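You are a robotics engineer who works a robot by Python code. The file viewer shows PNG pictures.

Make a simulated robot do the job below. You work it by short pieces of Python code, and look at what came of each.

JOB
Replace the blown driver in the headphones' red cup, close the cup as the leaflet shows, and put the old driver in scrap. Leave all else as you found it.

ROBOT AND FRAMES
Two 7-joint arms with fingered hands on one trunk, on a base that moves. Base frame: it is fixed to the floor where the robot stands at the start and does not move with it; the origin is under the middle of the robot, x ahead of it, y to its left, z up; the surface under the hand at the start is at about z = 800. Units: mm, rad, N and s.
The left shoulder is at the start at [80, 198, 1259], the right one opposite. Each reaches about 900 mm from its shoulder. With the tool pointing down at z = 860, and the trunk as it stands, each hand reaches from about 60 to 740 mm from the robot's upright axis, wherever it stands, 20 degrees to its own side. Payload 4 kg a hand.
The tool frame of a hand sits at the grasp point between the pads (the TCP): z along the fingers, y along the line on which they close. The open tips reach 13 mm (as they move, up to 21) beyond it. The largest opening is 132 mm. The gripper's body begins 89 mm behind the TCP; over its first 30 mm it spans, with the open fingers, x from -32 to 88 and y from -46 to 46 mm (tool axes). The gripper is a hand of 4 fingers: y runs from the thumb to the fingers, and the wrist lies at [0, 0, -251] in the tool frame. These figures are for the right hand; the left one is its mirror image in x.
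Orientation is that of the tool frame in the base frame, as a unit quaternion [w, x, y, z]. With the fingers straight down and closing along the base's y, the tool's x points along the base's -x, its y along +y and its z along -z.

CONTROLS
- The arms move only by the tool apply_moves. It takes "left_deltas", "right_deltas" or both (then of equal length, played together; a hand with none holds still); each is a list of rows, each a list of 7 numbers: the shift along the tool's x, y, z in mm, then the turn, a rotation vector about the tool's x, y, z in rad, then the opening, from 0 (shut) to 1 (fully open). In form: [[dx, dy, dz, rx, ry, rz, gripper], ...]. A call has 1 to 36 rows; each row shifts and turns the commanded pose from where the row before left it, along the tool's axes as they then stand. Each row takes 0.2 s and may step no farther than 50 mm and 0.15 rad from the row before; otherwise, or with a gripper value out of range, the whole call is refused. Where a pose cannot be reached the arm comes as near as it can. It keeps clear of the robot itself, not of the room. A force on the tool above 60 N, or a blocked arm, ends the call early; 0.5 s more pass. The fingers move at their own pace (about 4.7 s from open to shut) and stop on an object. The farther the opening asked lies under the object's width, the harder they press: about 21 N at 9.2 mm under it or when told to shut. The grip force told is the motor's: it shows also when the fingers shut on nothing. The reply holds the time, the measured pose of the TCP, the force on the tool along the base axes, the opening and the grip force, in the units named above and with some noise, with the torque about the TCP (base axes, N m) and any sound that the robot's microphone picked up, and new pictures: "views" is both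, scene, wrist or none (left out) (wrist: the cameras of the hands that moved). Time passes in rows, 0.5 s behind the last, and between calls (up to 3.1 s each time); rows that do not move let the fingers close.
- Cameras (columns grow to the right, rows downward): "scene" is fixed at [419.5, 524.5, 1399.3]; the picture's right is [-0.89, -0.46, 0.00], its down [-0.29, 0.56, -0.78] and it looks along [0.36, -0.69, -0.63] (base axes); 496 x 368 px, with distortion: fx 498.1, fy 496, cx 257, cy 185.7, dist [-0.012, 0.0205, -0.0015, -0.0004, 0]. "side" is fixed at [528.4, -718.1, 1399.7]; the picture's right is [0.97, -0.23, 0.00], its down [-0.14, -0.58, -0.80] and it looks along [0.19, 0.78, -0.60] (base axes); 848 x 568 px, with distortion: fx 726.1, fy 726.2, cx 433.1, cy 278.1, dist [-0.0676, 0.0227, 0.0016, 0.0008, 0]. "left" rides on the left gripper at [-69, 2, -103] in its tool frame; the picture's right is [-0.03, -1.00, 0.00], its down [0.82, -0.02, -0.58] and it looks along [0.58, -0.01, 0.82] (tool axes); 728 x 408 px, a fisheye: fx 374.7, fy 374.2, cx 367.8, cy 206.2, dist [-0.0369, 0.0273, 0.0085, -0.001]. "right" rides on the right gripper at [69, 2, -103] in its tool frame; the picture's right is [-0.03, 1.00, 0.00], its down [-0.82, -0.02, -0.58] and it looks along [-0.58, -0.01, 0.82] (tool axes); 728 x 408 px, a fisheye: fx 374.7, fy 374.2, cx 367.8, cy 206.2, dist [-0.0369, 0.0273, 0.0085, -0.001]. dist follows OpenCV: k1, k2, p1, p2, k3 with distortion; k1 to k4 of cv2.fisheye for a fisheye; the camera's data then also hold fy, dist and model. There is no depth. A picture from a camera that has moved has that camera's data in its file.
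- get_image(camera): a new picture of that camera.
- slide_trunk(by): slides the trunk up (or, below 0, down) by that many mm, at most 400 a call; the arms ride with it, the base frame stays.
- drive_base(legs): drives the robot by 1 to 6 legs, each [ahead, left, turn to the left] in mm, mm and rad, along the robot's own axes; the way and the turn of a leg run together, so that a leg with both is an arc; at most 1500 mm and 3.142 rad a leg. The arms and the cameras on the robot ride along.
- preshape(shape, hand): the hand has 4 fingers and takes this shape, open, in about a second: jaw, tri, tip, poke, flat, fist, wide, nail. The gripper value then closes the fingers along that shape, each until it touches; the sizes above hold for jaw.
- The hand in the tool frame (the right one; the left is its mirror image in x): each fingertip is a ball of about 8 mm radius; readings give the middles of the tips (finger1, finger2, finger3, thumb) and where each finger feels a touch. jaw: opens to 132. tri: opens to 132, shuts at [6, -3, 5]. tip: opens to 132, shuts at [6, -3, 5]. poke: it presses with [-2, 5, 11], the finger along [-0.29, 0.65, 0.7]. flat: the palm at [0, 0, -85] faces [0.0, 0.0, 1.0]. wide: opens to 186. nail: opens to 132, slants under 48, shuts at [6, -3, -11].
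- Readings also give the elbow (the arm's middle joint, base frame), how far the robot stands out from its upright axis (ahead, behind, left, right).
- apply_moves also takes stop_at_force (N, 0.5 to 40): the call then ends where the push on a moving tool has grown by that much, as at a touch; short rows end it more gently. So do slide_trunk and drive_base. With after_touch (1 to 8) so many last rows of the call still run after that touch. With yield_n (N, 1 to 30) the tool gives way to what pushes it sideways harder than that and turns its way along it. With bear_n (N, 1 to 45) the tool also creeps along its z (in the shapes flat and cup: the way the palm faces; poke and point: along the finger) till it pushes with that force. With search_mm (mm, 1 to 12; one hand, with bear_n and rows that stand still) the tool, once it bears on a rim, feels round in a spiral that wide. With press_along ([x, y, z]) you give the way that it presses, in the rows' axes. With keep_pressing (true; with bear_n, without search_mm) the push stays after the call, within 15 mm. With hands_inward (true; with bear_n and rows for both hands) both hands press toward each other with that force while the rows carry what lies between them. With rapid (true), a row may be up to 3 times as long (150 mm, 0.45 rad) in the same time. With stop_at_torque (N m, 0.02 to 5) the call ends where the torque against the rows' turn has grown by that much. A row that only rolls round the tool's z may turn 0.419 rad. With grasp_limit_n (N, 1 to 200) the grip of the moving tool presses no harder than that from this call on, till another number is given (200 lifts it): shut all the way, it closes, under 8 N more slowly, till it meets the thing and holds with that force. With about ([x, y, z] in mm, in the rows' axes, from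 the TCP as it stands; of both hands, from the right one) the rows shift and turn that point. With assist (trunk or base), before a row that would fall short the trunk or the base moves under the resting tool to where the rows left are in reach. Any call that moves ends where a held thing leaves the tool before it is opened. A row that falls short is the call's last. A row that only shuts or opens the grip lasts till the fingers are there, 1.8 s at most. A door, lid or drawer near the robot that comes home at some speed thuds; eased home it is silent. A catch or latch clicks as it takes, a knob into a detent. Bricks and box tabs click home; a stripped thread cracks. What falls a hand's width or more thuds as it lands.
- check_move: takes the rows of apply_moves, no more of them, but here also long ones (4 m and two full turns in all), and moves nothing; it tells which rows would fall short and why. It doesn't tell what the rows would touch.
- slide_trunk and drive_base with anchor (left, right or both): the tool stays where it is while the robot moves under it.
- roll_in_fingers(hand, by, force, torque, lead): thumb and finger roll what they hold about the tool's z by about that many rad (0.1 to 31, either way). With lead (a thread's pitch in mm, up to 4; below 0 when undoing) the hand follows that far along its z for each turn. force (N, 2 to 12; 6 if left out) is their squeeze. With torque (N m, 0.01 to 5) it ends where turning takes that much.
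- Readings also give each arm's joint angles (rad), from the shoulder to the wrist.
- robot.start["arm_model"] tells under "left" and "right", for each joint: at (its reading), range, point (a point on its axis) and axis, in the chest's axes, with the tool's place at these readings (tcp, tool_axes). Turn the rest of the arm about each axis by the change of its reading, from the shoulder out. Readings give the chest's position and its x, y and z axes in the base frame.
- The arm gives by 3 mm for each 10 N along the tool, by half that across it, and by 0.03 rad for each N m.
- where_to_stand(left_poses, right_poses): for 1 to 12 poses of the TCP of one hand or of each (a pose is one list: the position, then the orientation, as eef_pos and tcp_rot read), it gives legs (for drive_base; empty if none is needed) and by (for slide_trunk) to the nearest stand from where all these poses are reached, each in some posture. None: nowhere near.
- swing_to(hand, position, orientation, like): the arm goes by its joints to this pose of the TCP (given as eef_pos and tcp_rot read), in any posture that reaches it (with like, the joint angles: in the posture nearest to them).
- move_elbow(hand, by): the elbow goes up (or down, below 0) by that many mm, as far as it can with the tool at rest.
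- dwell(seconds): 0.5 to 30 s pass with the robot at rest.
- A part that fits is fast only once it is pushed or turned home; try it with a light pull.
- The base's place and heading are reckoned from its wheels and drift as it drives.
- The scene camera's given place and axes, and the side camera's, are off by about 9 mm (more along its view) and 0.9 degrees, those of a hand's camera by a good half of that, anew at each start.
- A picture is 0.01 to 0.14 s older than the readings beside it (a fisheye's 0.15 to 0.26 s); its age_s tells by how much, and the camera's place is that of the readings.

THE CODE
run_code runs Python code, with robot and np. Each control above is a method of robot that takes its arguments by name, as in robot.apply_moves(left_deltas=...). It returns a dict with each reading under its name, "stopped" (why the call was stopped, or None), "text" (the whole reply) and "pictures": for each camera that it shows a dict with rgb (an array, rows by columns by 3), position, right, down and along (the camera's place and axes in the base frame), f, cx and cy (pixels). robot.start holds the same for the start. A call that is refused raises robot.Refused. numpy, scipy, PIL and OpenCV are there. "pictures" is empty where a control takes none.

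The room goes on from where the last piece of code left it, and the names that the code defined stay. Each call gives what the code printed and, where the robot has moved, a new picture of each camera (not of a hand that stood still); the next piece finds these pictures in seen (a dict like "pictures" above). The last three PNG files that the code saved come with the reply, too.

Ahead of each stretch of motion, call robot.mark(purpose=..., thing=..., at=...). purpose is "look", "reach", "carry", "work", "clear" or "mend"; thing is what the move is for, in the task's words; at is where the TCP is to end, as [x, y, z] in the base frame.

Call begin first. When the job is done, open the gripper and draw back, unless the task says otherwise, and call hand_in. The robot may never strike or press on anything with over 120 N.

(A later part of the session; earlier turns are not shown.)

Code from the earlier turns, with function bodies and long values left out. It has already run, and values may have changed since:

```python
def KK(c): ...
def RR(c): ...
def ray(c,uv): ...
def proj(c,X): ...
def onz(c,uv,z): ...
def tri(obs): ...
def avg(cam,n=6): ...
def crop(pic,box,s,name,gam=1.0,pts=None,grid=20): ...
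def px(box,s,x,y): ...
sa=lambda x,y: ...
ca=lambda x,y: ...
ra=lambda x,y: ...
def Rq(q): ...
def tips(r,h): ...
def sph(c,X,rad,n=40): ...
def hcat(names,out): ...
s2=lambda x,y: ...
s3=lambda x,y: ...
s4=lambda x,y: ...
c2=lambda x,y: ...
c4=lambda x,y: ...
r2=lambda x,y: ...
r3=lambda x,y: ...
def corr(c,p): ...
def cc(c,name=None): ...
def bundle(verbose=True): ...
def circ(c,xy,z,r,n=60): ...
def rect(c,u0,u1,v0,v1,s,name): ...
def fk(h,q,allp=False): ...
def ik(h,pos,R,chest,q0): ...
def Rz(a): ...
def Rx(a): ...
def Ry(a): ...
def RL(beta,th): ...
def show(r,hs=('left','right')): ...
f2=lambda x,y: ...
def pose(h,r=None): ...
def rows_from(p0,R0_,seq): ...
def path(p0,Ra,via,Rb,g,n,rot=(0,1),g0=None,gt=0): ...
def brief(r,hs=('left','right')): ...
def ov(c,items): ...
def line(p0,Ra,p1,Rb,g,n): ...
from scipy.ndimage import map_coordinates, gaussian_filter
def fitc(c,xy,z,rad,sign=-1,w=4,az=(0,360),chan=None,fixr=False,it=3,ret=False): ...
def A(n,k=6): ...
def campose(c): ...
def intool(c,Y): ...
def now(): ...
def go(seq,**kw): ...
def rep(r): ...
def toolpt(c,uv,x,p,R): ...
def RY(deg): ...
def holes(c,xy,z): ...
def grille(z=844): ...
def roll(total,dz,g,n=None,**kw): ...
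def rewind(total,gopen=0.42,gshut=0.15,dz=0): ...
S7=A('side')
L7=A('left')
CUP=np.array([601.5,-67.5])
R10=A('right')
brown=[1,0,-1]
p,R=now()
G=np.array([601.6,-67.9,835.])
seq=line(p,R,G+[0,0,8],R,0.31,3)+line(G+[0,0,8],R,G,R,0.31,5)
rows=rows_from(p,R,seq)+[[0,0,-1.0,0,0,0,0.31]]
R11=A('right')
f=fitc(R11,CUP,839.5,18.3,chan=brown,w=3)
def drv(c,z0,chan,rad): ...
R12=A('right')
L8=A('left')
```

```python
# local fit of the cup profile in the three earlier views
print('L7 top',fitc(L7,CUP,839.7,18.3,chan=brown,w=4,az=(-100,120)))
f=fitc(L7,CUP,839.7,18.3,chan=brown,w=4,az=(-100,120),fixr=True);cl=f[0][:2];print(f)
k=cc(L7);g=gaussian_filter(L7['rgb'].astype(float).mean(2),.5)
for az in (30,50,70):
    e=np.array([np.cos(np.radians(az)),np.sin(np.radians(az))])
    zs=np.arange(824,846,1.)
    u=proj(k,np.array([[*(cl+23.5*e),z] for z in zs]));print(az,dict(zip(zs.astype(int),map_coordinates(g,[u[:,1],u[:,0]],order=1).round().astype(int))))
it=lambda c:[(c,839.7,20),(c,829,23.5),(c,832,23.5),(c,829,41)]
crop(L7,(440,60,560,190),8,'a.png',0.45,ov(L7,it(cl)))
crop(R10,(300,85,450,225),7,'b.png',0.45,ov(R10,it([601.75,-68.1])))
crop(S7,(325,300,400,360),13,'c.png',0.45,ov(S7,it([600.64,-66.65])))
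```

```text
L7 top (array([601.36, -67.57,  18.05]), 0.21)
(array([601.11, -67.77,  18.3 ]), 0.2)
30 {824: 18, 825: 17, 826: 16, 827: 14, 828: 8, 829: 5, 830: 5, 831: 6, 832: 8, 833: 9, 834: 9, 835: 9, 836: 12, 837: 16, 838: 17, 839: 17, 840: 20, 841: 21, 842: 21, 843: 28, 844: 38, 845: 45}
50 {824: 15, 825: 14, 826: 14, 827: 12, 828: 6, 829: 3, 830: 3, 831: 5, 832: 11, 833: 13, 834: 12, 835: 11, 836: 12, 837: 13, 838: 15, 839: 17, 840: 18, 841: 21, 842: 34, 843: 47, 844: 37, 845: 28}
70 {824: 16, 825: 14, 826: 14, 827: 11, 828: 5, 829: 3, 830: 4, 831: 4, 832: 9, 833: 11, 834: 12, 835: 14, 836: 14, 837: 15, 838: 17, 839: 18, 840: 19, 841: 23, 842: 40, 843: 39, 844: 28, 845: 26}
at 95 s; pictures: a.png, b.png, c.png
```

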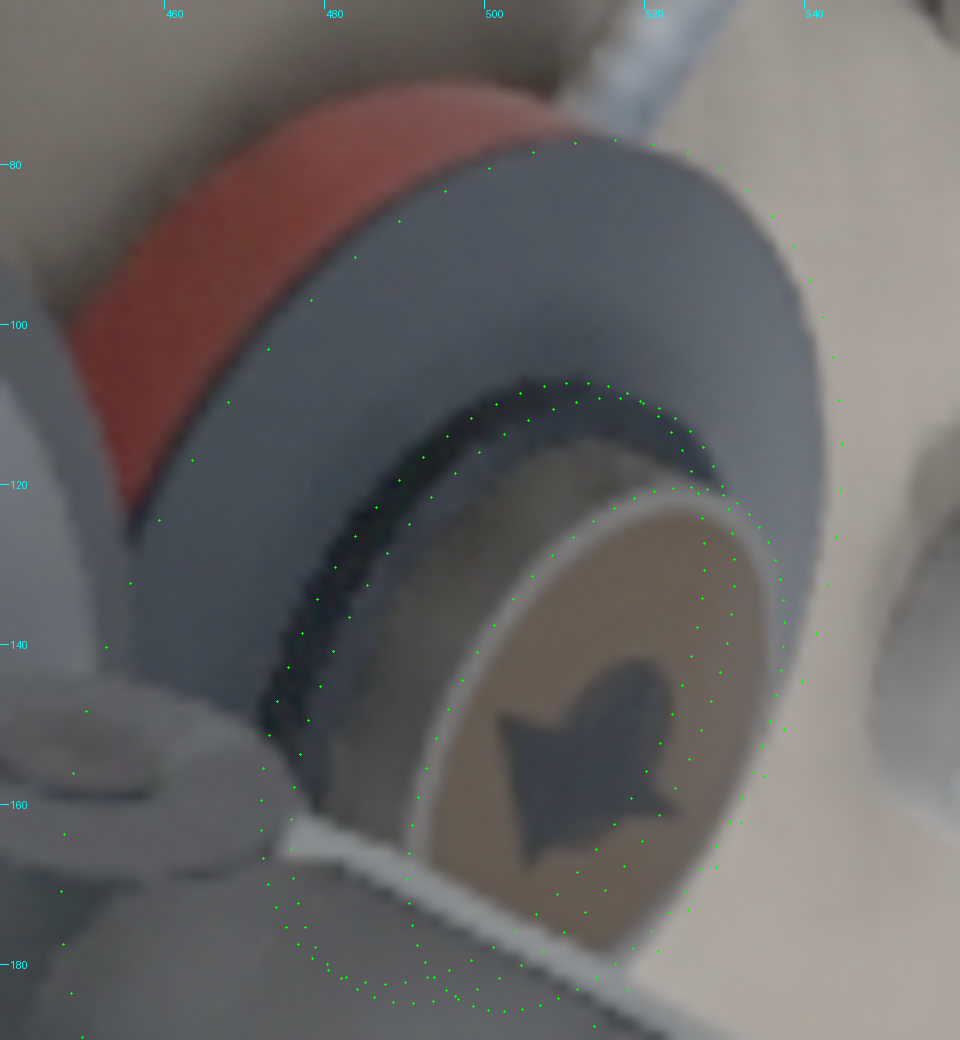

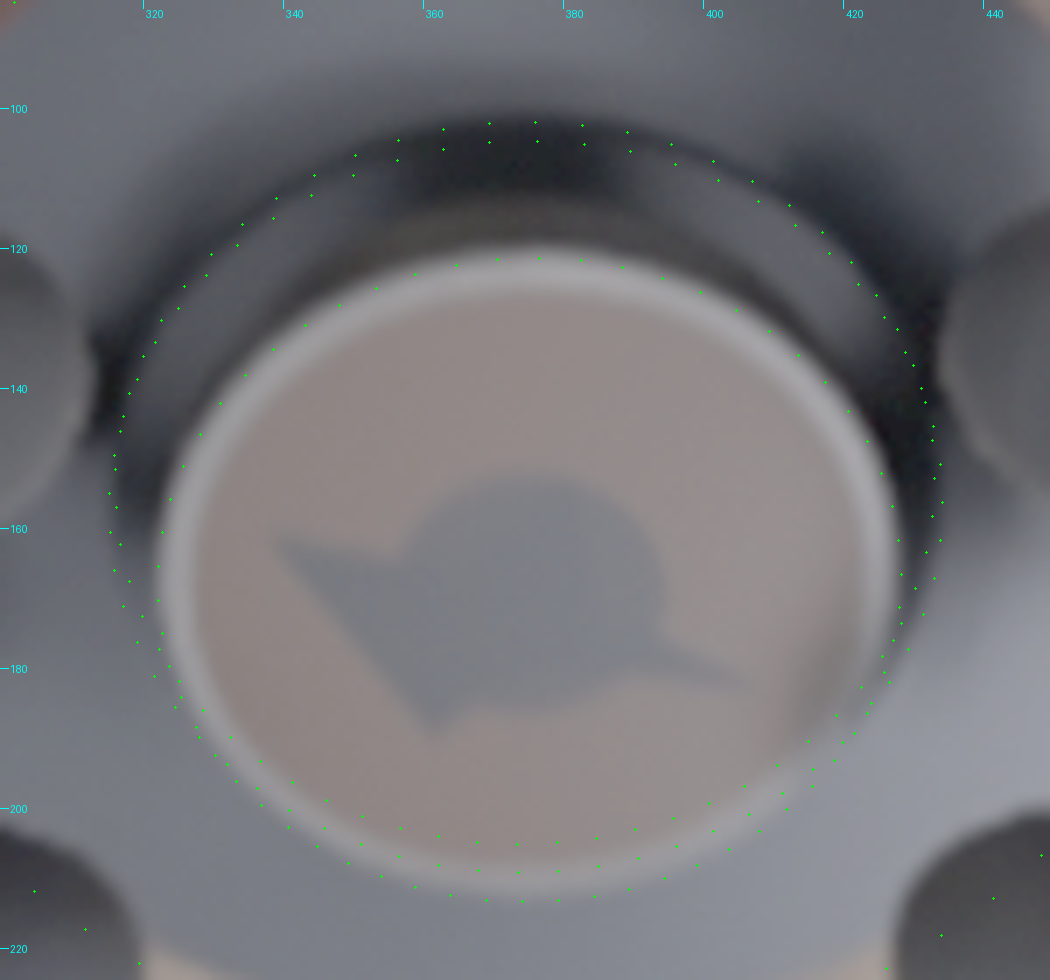

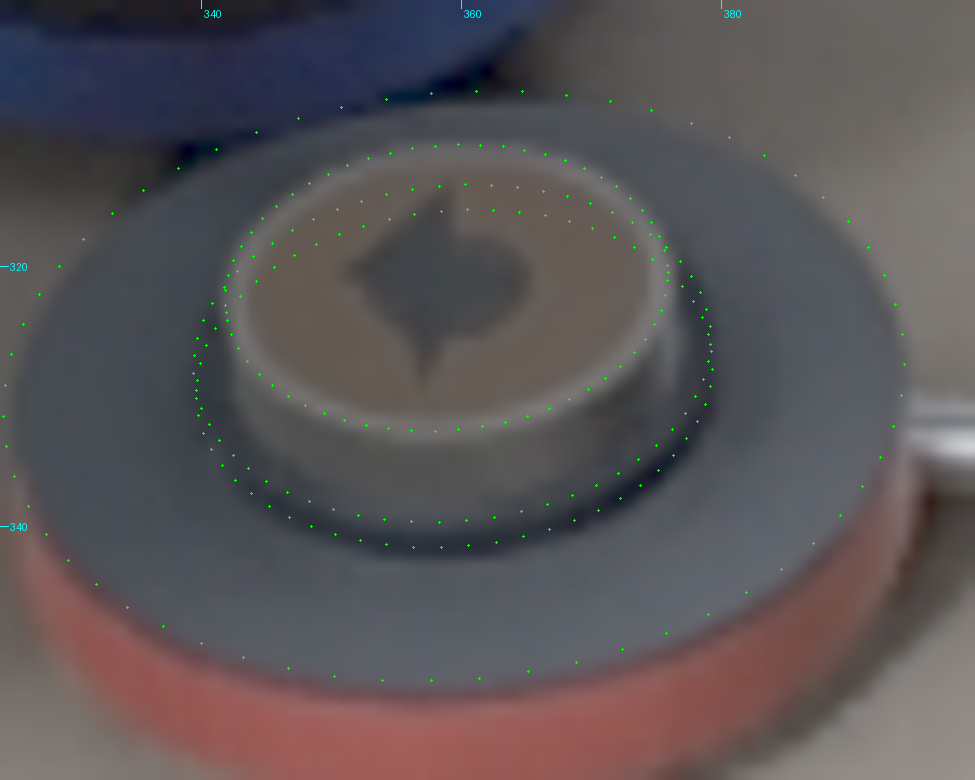

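```python
robot.mark(purpose='mend',thing='blown driver (grip above the collar)',at=[601.3,-68,847.5])
r=rep(robot.apply_moves(right_deltas=[[0,0,2.2,0,0,0,0.0]]*3+[[0,0,0,0,0,0,0.0],[0,0,0,0,0,0,0.23]]+[[-0.3,0.6,-2.2,0,0,0,0.23]]*2))
R13=A('right');Y=drv(R13,839.7,brown,18.3)
```

```text
right_eef_pos [602.2, -69.5, 849.8]
  right_contact_force [0.2, 0.6, 0.0]
  right_torque [-0.02, 0.02, -0.04]
  right_width 29.3
  right_finger_force 0.1
  right_fingertips [[17.4, 22.6, 4.5], [-17.4, 23.1, 5.4], [-18.5, -22.7, 5.3], [17.9, -23.1, 5.2]]
  left_contact_force [-0.4, -0.8, 19.6]
  left_still pressing with 20
  ['clock: 97.5', "right joints allow a turn about the tool's z of: [5.585, -0.873]"]
  campose [602.  -68.8 848.2] rot [   0.3    0.1 -172.3] q [-0.29, -0.157, 1.33, 0.618, 2.339, 2.243, -2.218]
driver at [602.9  -68.4  839.64] in tool [ 0.95 -0.27  8.56] 0.1
at 98 s; pictures: scene, right, side
```

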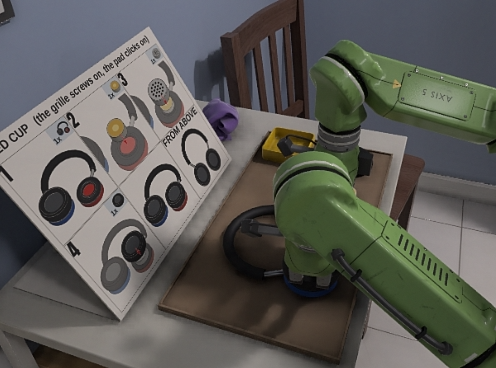

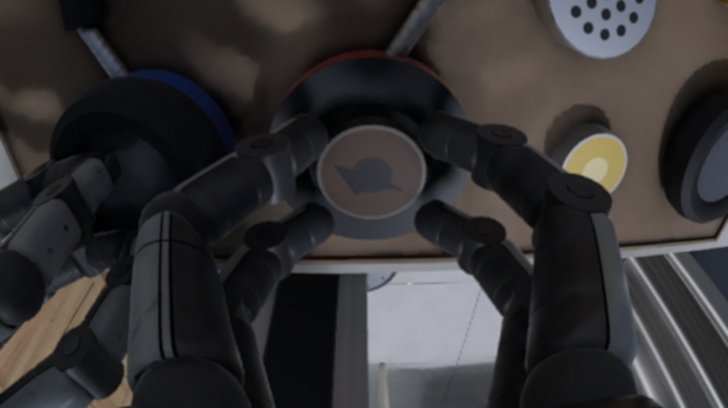

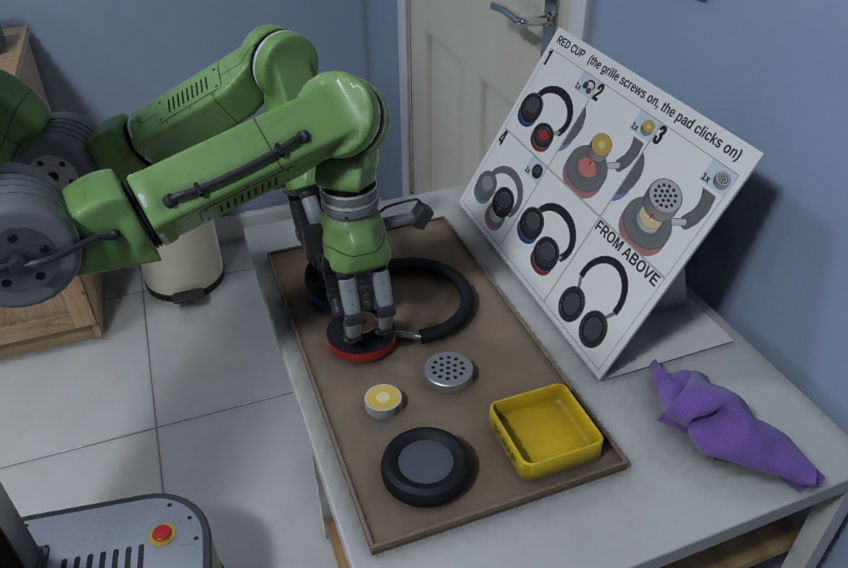

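```python
r=rep(robot.apply_moves(right_deltas=[[0.8,0,1.0,0,0,0,0.23]]+[[0,0,0,0,0,0,0.0]]*2,grasp_limit_n=8))
R14=A('right');Y=drv(R14,839.7,brown,18.3)
```

```text
right_eef_pos [602.0, -68.7, 848.8]
  right_contact_force [-0.5, -0.2, 3.4]
  right_mean force [-0.44, 0.46, 2.17]
  right_torque [0.0, -0.03, 0.02]
  right_width 18.1
  right_finger_force 8.0
  right_fingertips [[17.9, 15.2, 3.9], [-18.4, 16.7, 4.4], [-18.3, -16.4, 4.7], [18.7, -12.4, 4.4]]
  right_touch [[14.4, 13.0, 11.8], [-14.4, 13.8, 12.1], [-14.3, -14.7, 11.6], [15.9, -12.2, 11.3]]
  left_contact_force [-0.7, -0.5, 19.2]
  left_still pressing with 20
  ['clock: 101.6', "right joints allow a turn about the tool's z of: [5.585, -0.873]"]
  campose [603.  -69.  849.3] rot [   0.3    0.2 -172.3] q [-0.29, -0.15, 1.325, 0.616, 2.34, 2.239, -2.217]
driver at [602.84 -69.41 839.  ] in tool [-0.23  0.4  10.28] 0.26
at 102 s; pictures: scene, right, side
```

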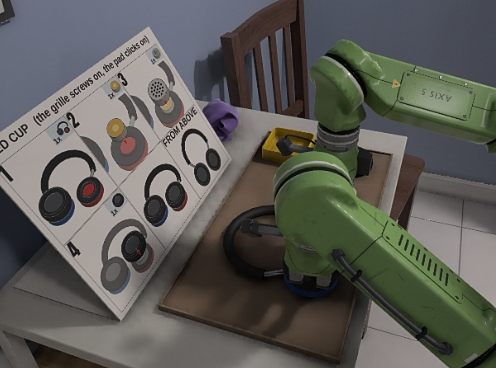

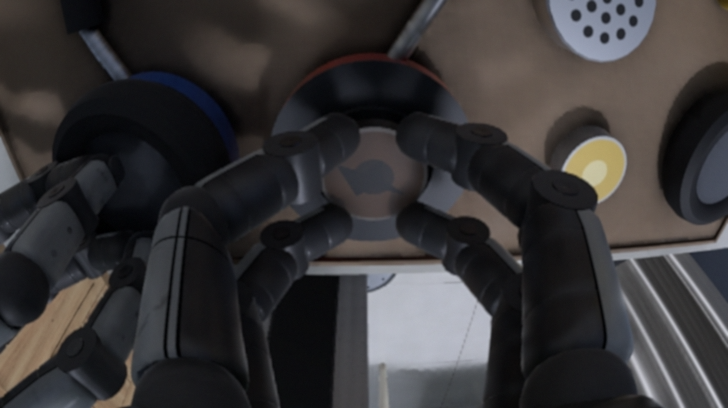

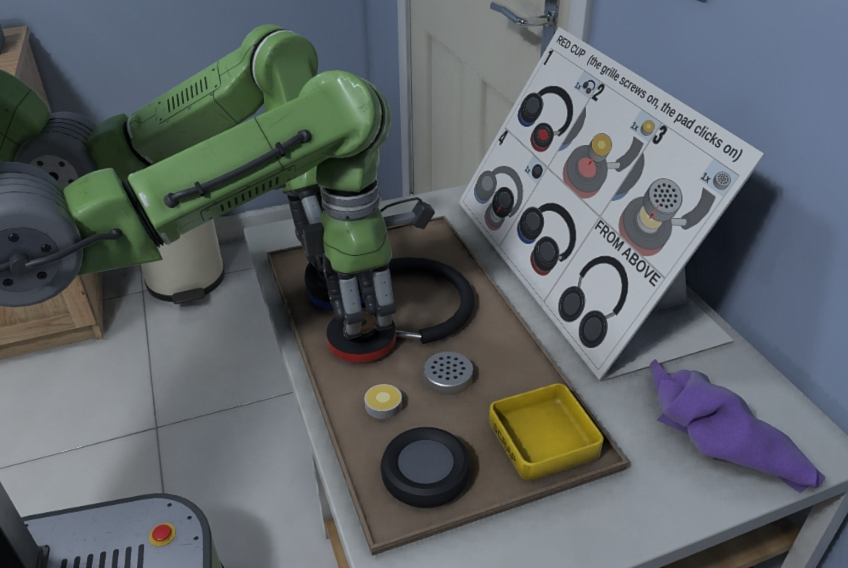

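```python
r=rep(robot.apply_moves(right_deltas=[[0,0,0,0,0,0,0.2],[0,0,1.6,0,0,0,0.2]]))
R15=A('right');Y=drv(R15,839.7,brown,18.3)
t=intool(R15,Y);dz=float(np.clip(t[2]-6.1,-1.5,1.5))
r=rep(robot.apply_moves(right_deltas=[[0,0,dz,0,0,0,0.2]]+[[0,0,0,0,0,0,0.0]]*2,grasp_limit_n=8))
R15=A('right');Y=drv(R15,839.7,brown,18.3)
```

```text
right_eef_pos [602.7, -68.5, 846.8]
  right_contact_force [-0.2, 0.8, 0.0]
  right_torque [-0.01, -0.02, 0.01]
  right_width 25.8
  right_finger_force 0.1
  right_fingertips [[18.1, 21.0, 5.4], [-17.5, 21.0, 5.2], [-17.6, -21.3, 6.5], [19.3, -21.8, 6.0]]
  left_contact_force [-0.5, 0.1, 19.3]
  left_still pressing with 20
  ['clock: 105.1', "right joints allow a turn about the tool's z of: [5.585, -0.873]"]
  campose [602.4 -67.9 847.2] rot [   0.1   -0.  -172.4] q [-0.29, -0.148, 1.318, 0.616, 2.344, 2.234, -2.213]
driver at [602.45 -67.95 839.2 ] in tool [0.01 0.09 8.08] 0.12
  right_eef_pos [602.2, -69.2, 845.3]
  right_contact_force [-1.4, 0.3, 0.9]
  right_mean force [-0.53, 0.01, 0.48]
  right_torque [-0.01, 0.02, 0.04]
  right_width 20.4
  right_finger_force 5.7
  right_fingertips [[18.0, 18.6, 6.3], [-18.3, 20.2, 4.5], [-17.6, -21.3, 6.5], [19.2, -17.2, 4.8]]
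  right_touch [[14.0, 17.4, 13.4], [-14.3, 17.8, 12.8], [-14.6, -20.3, 15.2], [13.9, -15.9, 8.6]]
  left_contact_force [0.1, 0.4, 19.5]
  left_still pressing with 20
  ['clock: 106.5', "right joints allow a turn about the tool's z of: [5.585, -0.873]"]
  campose [603.3 -68.7 844.1] rot [   0.1   -0.  -172.3] q [-0.29, -0.147, 1.311, 0.616, 2.347, 2.229, -2.21]
driver at [602.97 -69.21 838.66] in tool [-0.4   0.47  5.45] 0.12
at 107 s; pictures: scene, right, side
```

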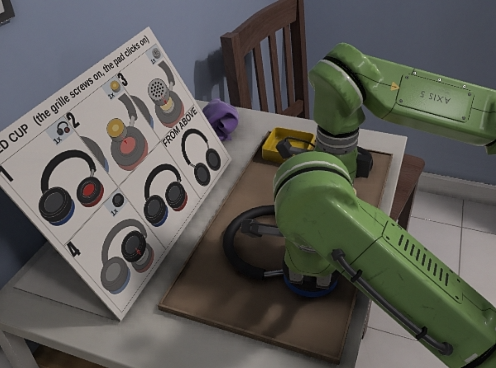

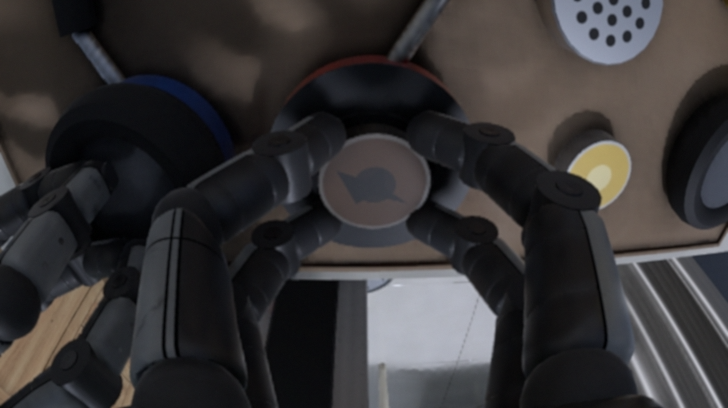

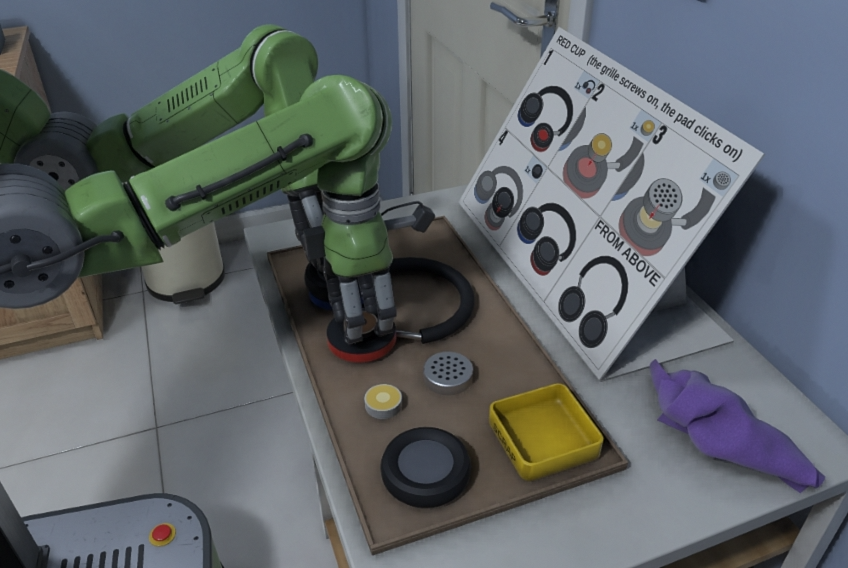

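```python
r=rep(robot.apply_moves(right_deltas=[[0,0,-0.5,0,0,0,0.0]]*4+[[0,0,0,0,0,0,0.0]]*2,grasp_limit_n=6))
R16=A('right');Y=drv(R16,839.7,brown,18.3)
```

```text
right_eef_pos [602.3, -69.4, 845.7]
  right_contact_force [-0.1, -0.7, -1.9]
  right_mean force [-0.46, -0.11, -1.79]
  right_torque [-0.02, -0.02, 0.07]
  right_width 20.1
  right_finger_force 6.3
  right_fingertips [[18.0, 18.6, 6.3], [-17.6, 20.6, 4.7], [-17.6, -21.3, 6.5], [19.2, -17.2, 4.8]]
  right_touch [[14.1, 16.9, 12.6], [-14.2, 18.2, 12.7], [-14.2, -19.9, 15.1], [15.0, -14.7, 8.5]]
  left_contact_force [-1.7, 1.4, 20.2]
  left_still pressing with 20
  ['clock: 110.4', "right joints allow a turn about the tool's z of: [5.585, -0.873]"]
  campose [603.2 -68.8 847.4] rot [   0.     0.1 -172.2] q [-0.291, -0.148, 1.318, 0.616, 2.342, 2.234, -2.215]
driver at [602.98 -69.11 841.78] in tool [-0.34  0.29  5.53] 0.17
at 111 s; pictures: scene, side
```

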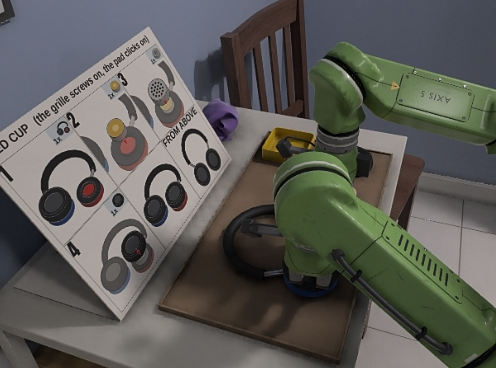

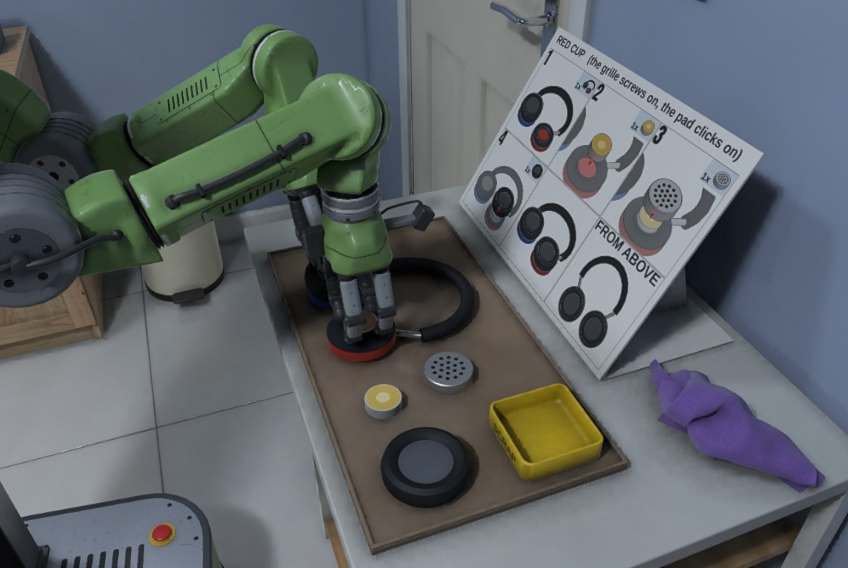

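```python
r=rep(robot.apply_moves(right_deltas=[[0,0,0,0,0,0,0.2]]))
R17=A('right');Y=drv(R17,839.7,brown,18.3)
L9=A('left');crop(L9,(460,80,600,190),8,'b.png',0.4)
```

```text
right_eef_pos [602.0, -69.8, 846.2]
  right_contact_force [-0.2, 0.2, 0.0]
  right_mean force [-0.24, 0.0, -1.76]
  right_torque [-0.02, 0.03, 0.02]
  right_width 27.3
  right_finger_force 0.0
  right_fingertips [[18.1, 21.3, 3.9], [-17.5, 21.2, 4.6], [-17.6, -21.2, 4.7], [18.2, -21.8, 5.2]]
  left_contact_force [0.2, -0.3, 17.9]
  left_still pressing with 20
  ['clock: 113.4', "right joints allow a turn about the tool's z of: [5.585, -0.873]"]
  campose [602.3 -68.7 847.3] rot [   0.2   -0.  -172.3] q [-0.29, -0.152, 1.319, 0.62, 2.344, 2.234, -2.213]
driver at [602.54 -68.66 839.7 ] in tool [0.19 0.04 7.58] 0.12
at 114 s; pictures: scene, right, side, b.png
```

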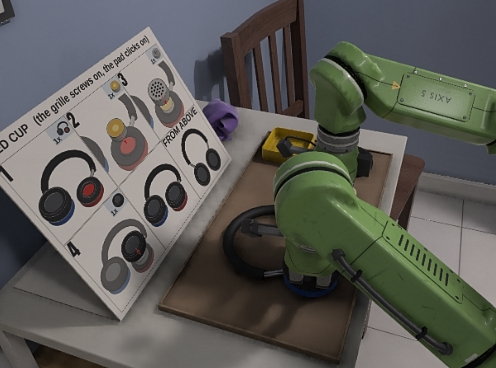

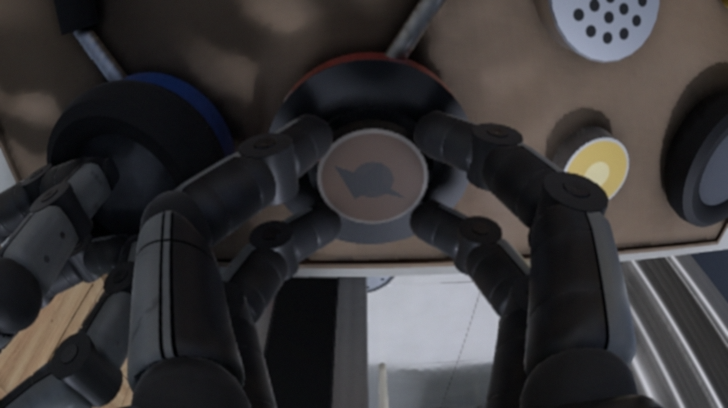

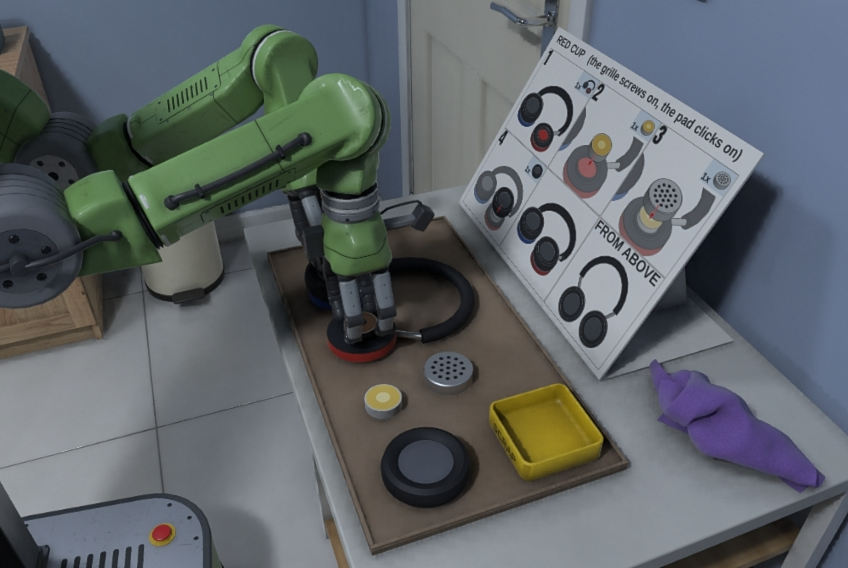

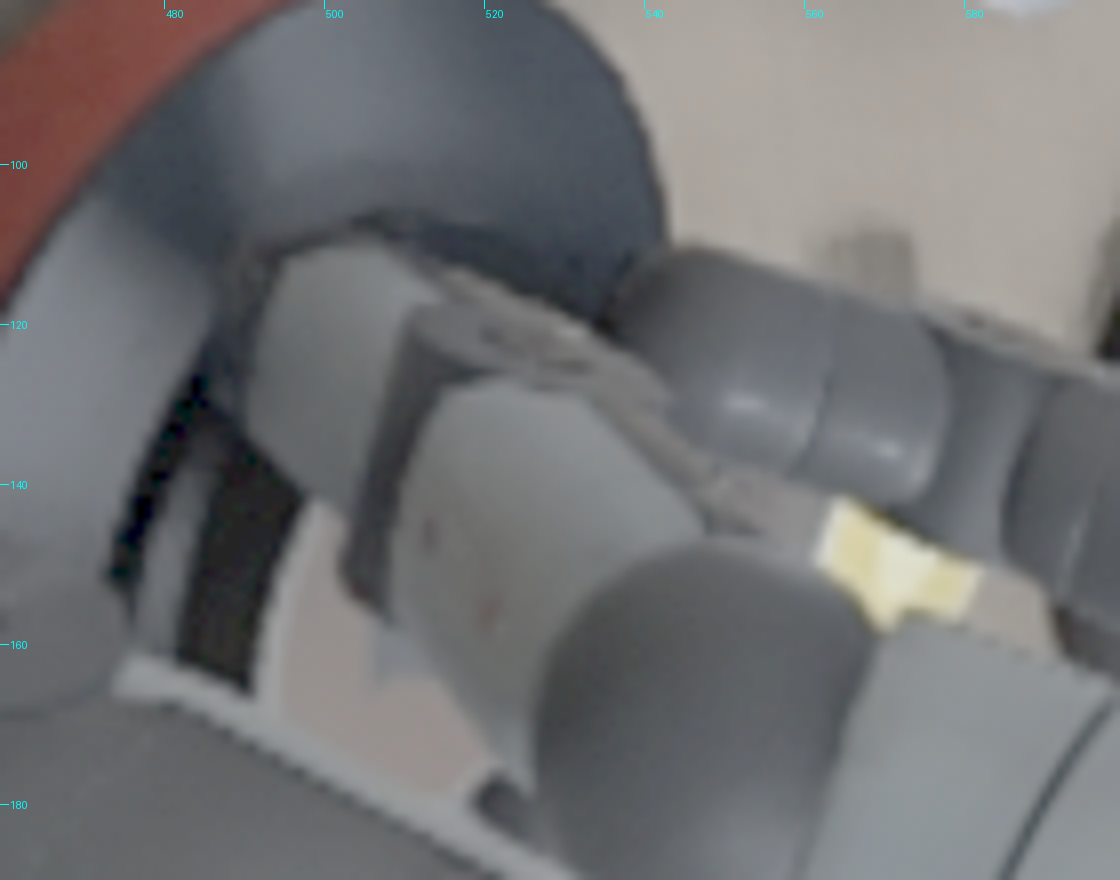

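```python
r=rep(robot.apply_moves(right_deltas=[[0,0,0.7,0,0,0,0.0]]+[[0,0,0,0,0,0,0.0]]*4,grasp_limit_n=7))
R18=A('right');Y=drv(R18,839.7,brown,18.3)
print([ (round(float(np.hypot(t[0],t[1])),1),t[2]) for t in r['right_touch']] if not isinstance(r['right_touch'],str) else '')
```

```text
right_eef_pos [601.9, -69.9, 845.7]
  right_contact_force [-0.7, -0.1, 2.0]
  right_mean force [-0.57, -0.97, 1.94]
  right_torque [-0.07, 0.0, 0.01]
  right_width 21.8
  right_finger_force 6.8
  right_fingertips [[18.3, 19.3, 5.9], [-18.4, 18.1, 5.8], [-17.6, -20.3, 4.7], [18.9, -17.5, 5.1]]
  right_touch [[14.1, 17.8, 13.5], [-14.2, 17.0, 14.4], [-14.3, -19.1, 13.7], [15.6, -13.7, 4.6]]
  left_contact_force [0.5, 0.6, 20.0]
  left_still pressing with 20
  ['clock: 117.5', "right joints allow a turn about the tool's z of: [5.585, -0.873]"]
  campose [603.1 -69.5 846.5] rot [   0.2    0.  -172.3] q [-0.291, -0.15, 1.318, 0.618, 2.342, 2.234, -2.213]
driver at [603.84 -69.47 839.7 ] in tool [0.75 0.11 6.81] 0.18
[(22.7, 13.5), (22.2, 14.4), (23.9, 13.7), (20.8, 4.6)]
at 118 s; pictures: scene, right, side
```

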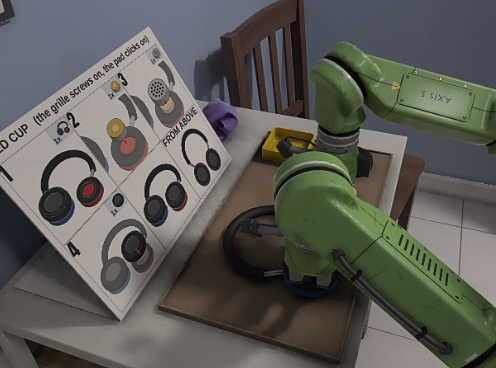

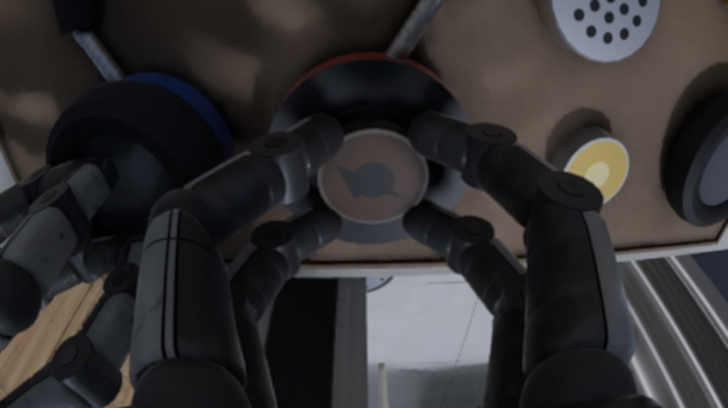

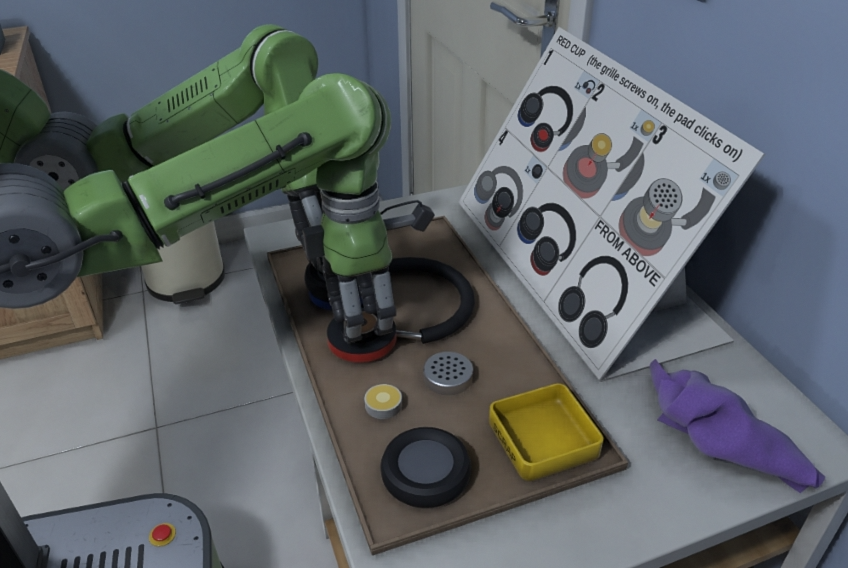

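```python
r=rep(robot.apply_moves(right_deltas=[[0,0,-0.6,0,0,0,0.0]]*5+[[0,0,0,0,0,0,0.0]]*2,grasp_limit_n=7))
R19=A('right');Y=drv(R19,839.7,brown,18.3)
```

```text
right_eef_pos [601.9, -70.7, 849.5]
  right_contact_force [0.1, 0.3, 2.7]
  right_mean force [0.49, -0.31, 2.63]
  right_torque [-0.07, -0.06, 0.0]
  right_width 21.1
  right_finger_force 6.8
  right_fingertips [[17.8, 15.0, 3.6], [-18.1, 15.0, 4.1], [-18.1, -16.4, 3.7], [18.7, -17.1, 4.1]]
  right_touch [[14.4, 13.4, 11.5], [-15.4, 13.2, 10.4], [-14.3, -12.8, 4.9], [13.7, -13.1, 6.0]]
  left_contact_force [1.2, 0.0, 18.9]
  left_still pressing with 20
  ['clock: 121.2', "right joints allow a turn about the tool's z of: [5.585, -0.873]"]
  campose [602.3 -69.3 849.6] rot [   0.3   -0.  -172.4] q [-0.291, -0.152, 1.326, 0.616, 2.337, 2.241, -2.218]
driver at [601.53 -69.83 840.21] in tool [-0.84  0.42  9.38] 0.47
at 121 s; pictures: scene, right, side
```

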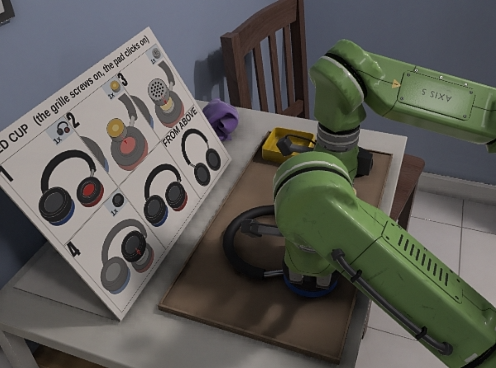

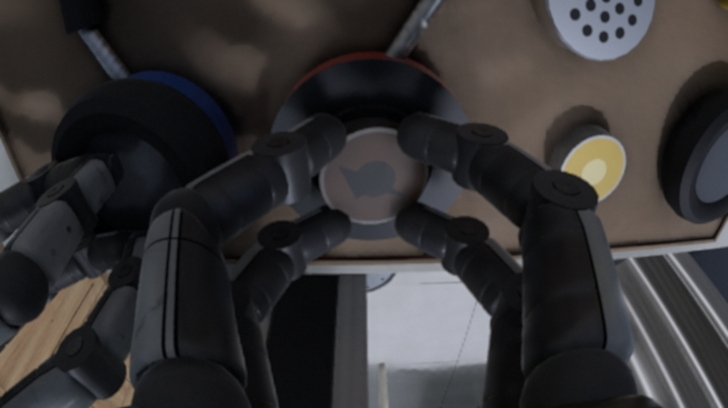

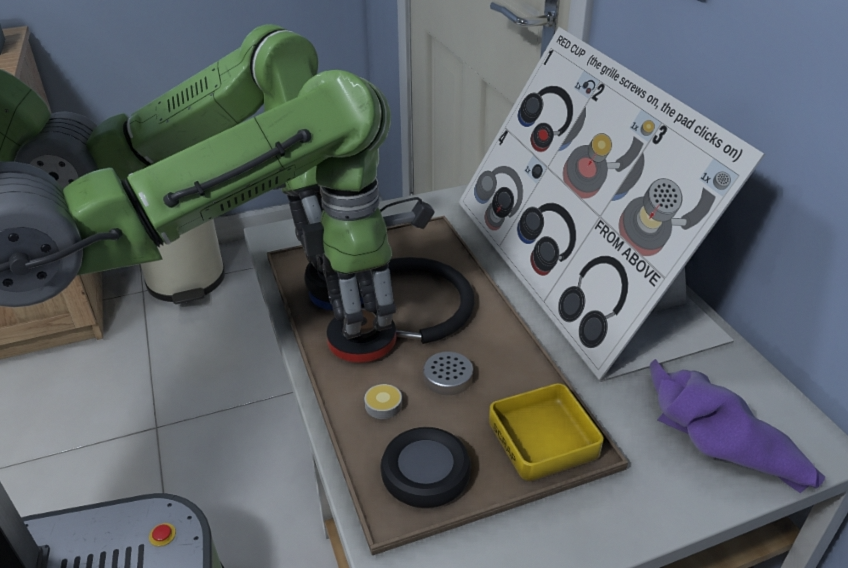

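```python
robot.mark(purpose='carry',thing='blown driver (to scrap)',at=[759,-263,830])
r=rep(robot.apply_moves(right_deltas=[[0,0,-1.2,0,0,0,0.0]]*3+[[0,0,-2,0,0,0,0.0]]*3))
R20=A('right');Y=drv(R20,845,brown,18.3)
L9=A('left');crop(L9,(440,60,620,200),6,'b.png',0.45);crop(R20,(280,90,470,260),6,'a.png',0.5)
```

```text
right_eef_pos [601.8, -69.1, 857.5]
  right_contact_force [-0.5, -0.8, -0.1]
  right_torque [0.03, 0.04, -0.03]
  right_width 20.1
  right_finger_force 7.1
  right_fingertips [[18.2, 15.0, 4.3], [-18.1, 15.0, 4.1], [-17.7, -16.0, 4.4], [18.6, -16.3, 3.9]]
  right_touch [[14.8, 13.4, 13.3], [-13.7, 13.9, 13.0], [-13.8, -11.8, 5.5], [13.3, -11.8, 5.0]]
  left_contact_force [0.0, -0.4, 18.7]
  left_still pressing with 20
  ['clock: 122.9', "right joints allow a turn about the tool's z of: [5.585, -0.873]"]
  campose [602.  -68.8 858.4] rot [   0.2   -0.  -172.3] q [-0.291, -0.152, 1.351, 0.609, 2.321, 2.269, -2.236]
driver at [598.03 -69.77 844.27] in tool [-4.13  0.4  14.15] 0.55
at 123 s; pictures: scene, right, side, b.png, a.png
```

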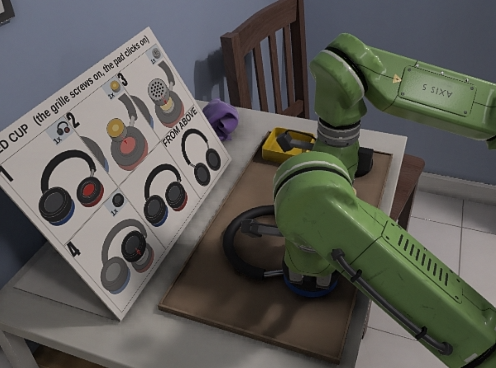

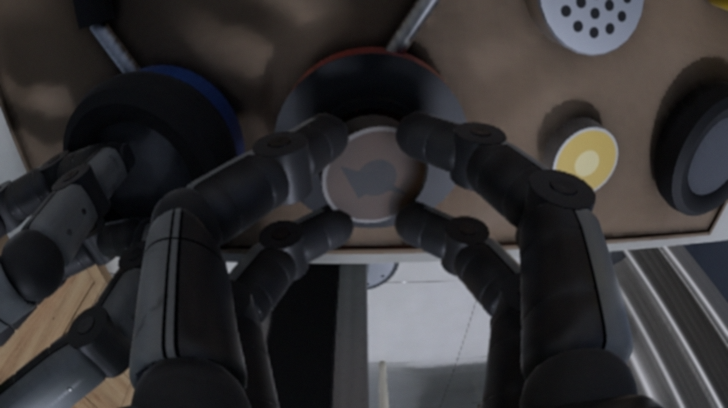

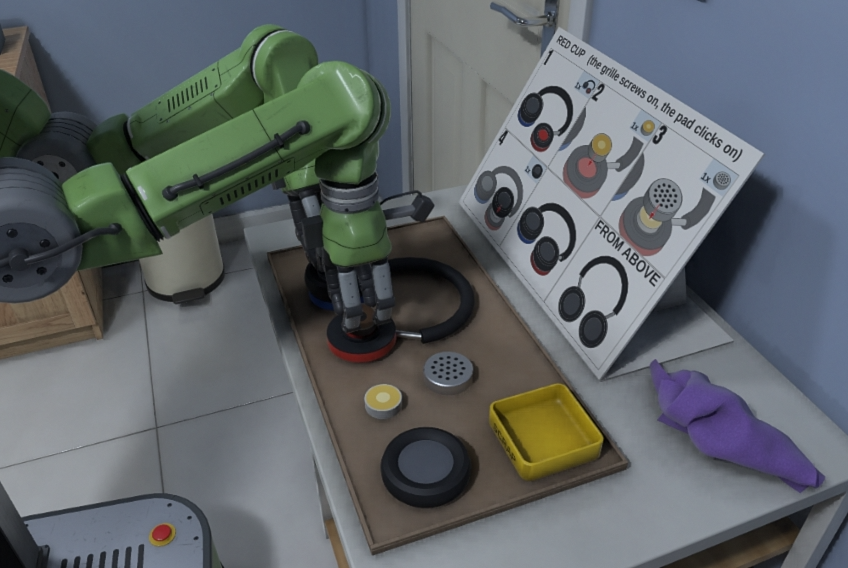

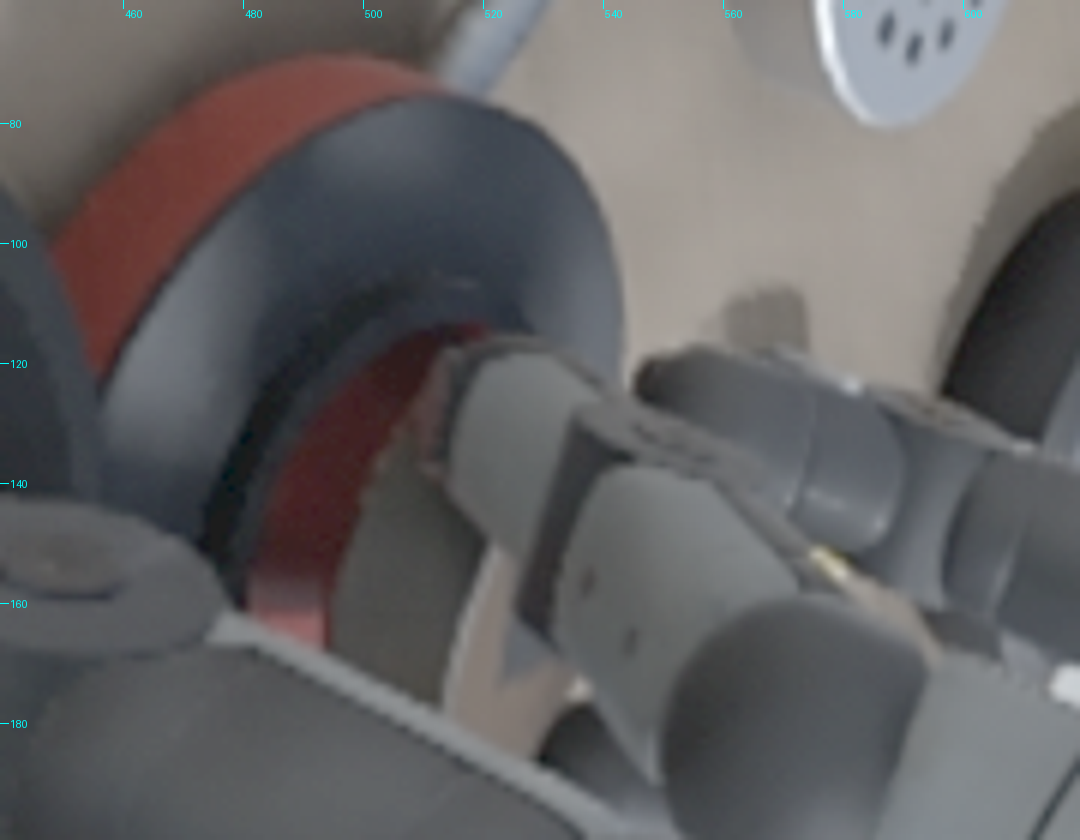

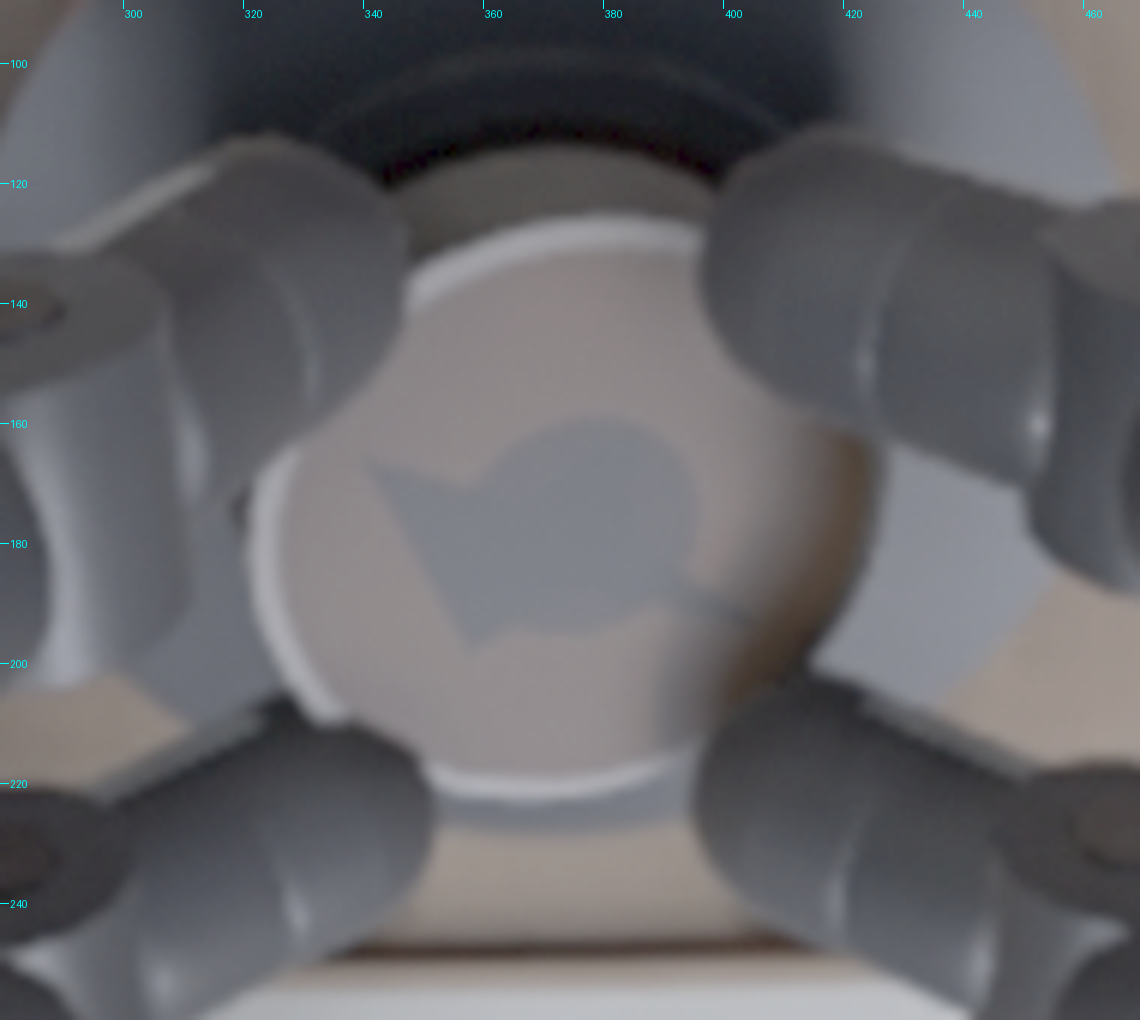

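```python
p,R=now();TR=np.array([758.5,-263,848.])
r=rep(go(path(p,R,[p+[15,-18,22],TR+[-20,25,40],TR+[0,0,34],TR],R,0.0,20)))
S9=A('side');L10=A('left')
crop(L10,(440,60,570,200),7,'b.png',0.45,ov(L10,[([602.5,-68.8],831.7,23.5),([602.5,-68.8],831.7,20.5)]))
crop(S9,(315,295,405,375),11,'a.png',0.5,ov(S9,[([602.5,-68.8],831.7,23.5),([602.5,-68.8],831.7,20.5)]))
```

```text
right_eef_pos [760.7, -262.2, 848.2]
  right_contact_force [-0.1, -0.5, 0.2]
  right_torque [-0.02, 0.02, 0.02]
  right_width 17.9
  right_finger_force 5.4
  right_fingertips [[17.8, 9.0, 2.0], [-17.3, 15.9, 4.6], [-17.3, -12.9, 4.7], [18.8, -14.7, 3.7]]
  right_touch [[14.4, 7.2, 11.1], [-14.3, 15.2, 13.6], [-12.7, -9.0, 7.4], [14.9, -11.0, 6.4]]
  left_contact_force [-0.8, 1.1, 18.8]
  left_still pressing with 20
  ['clock: 130.0', "right joints allow a turn about the tool's z of: [5.585, -0.524]"]
  campose [ 759.8 -262.9  848.2] rot [   0.2    0.  -172.3] q [0.11, 0.738, 0.564, 0.297, 2.51, 1.944, -2.447]
at 130 s; pictures: scene, right, side, b.png, a.png
```

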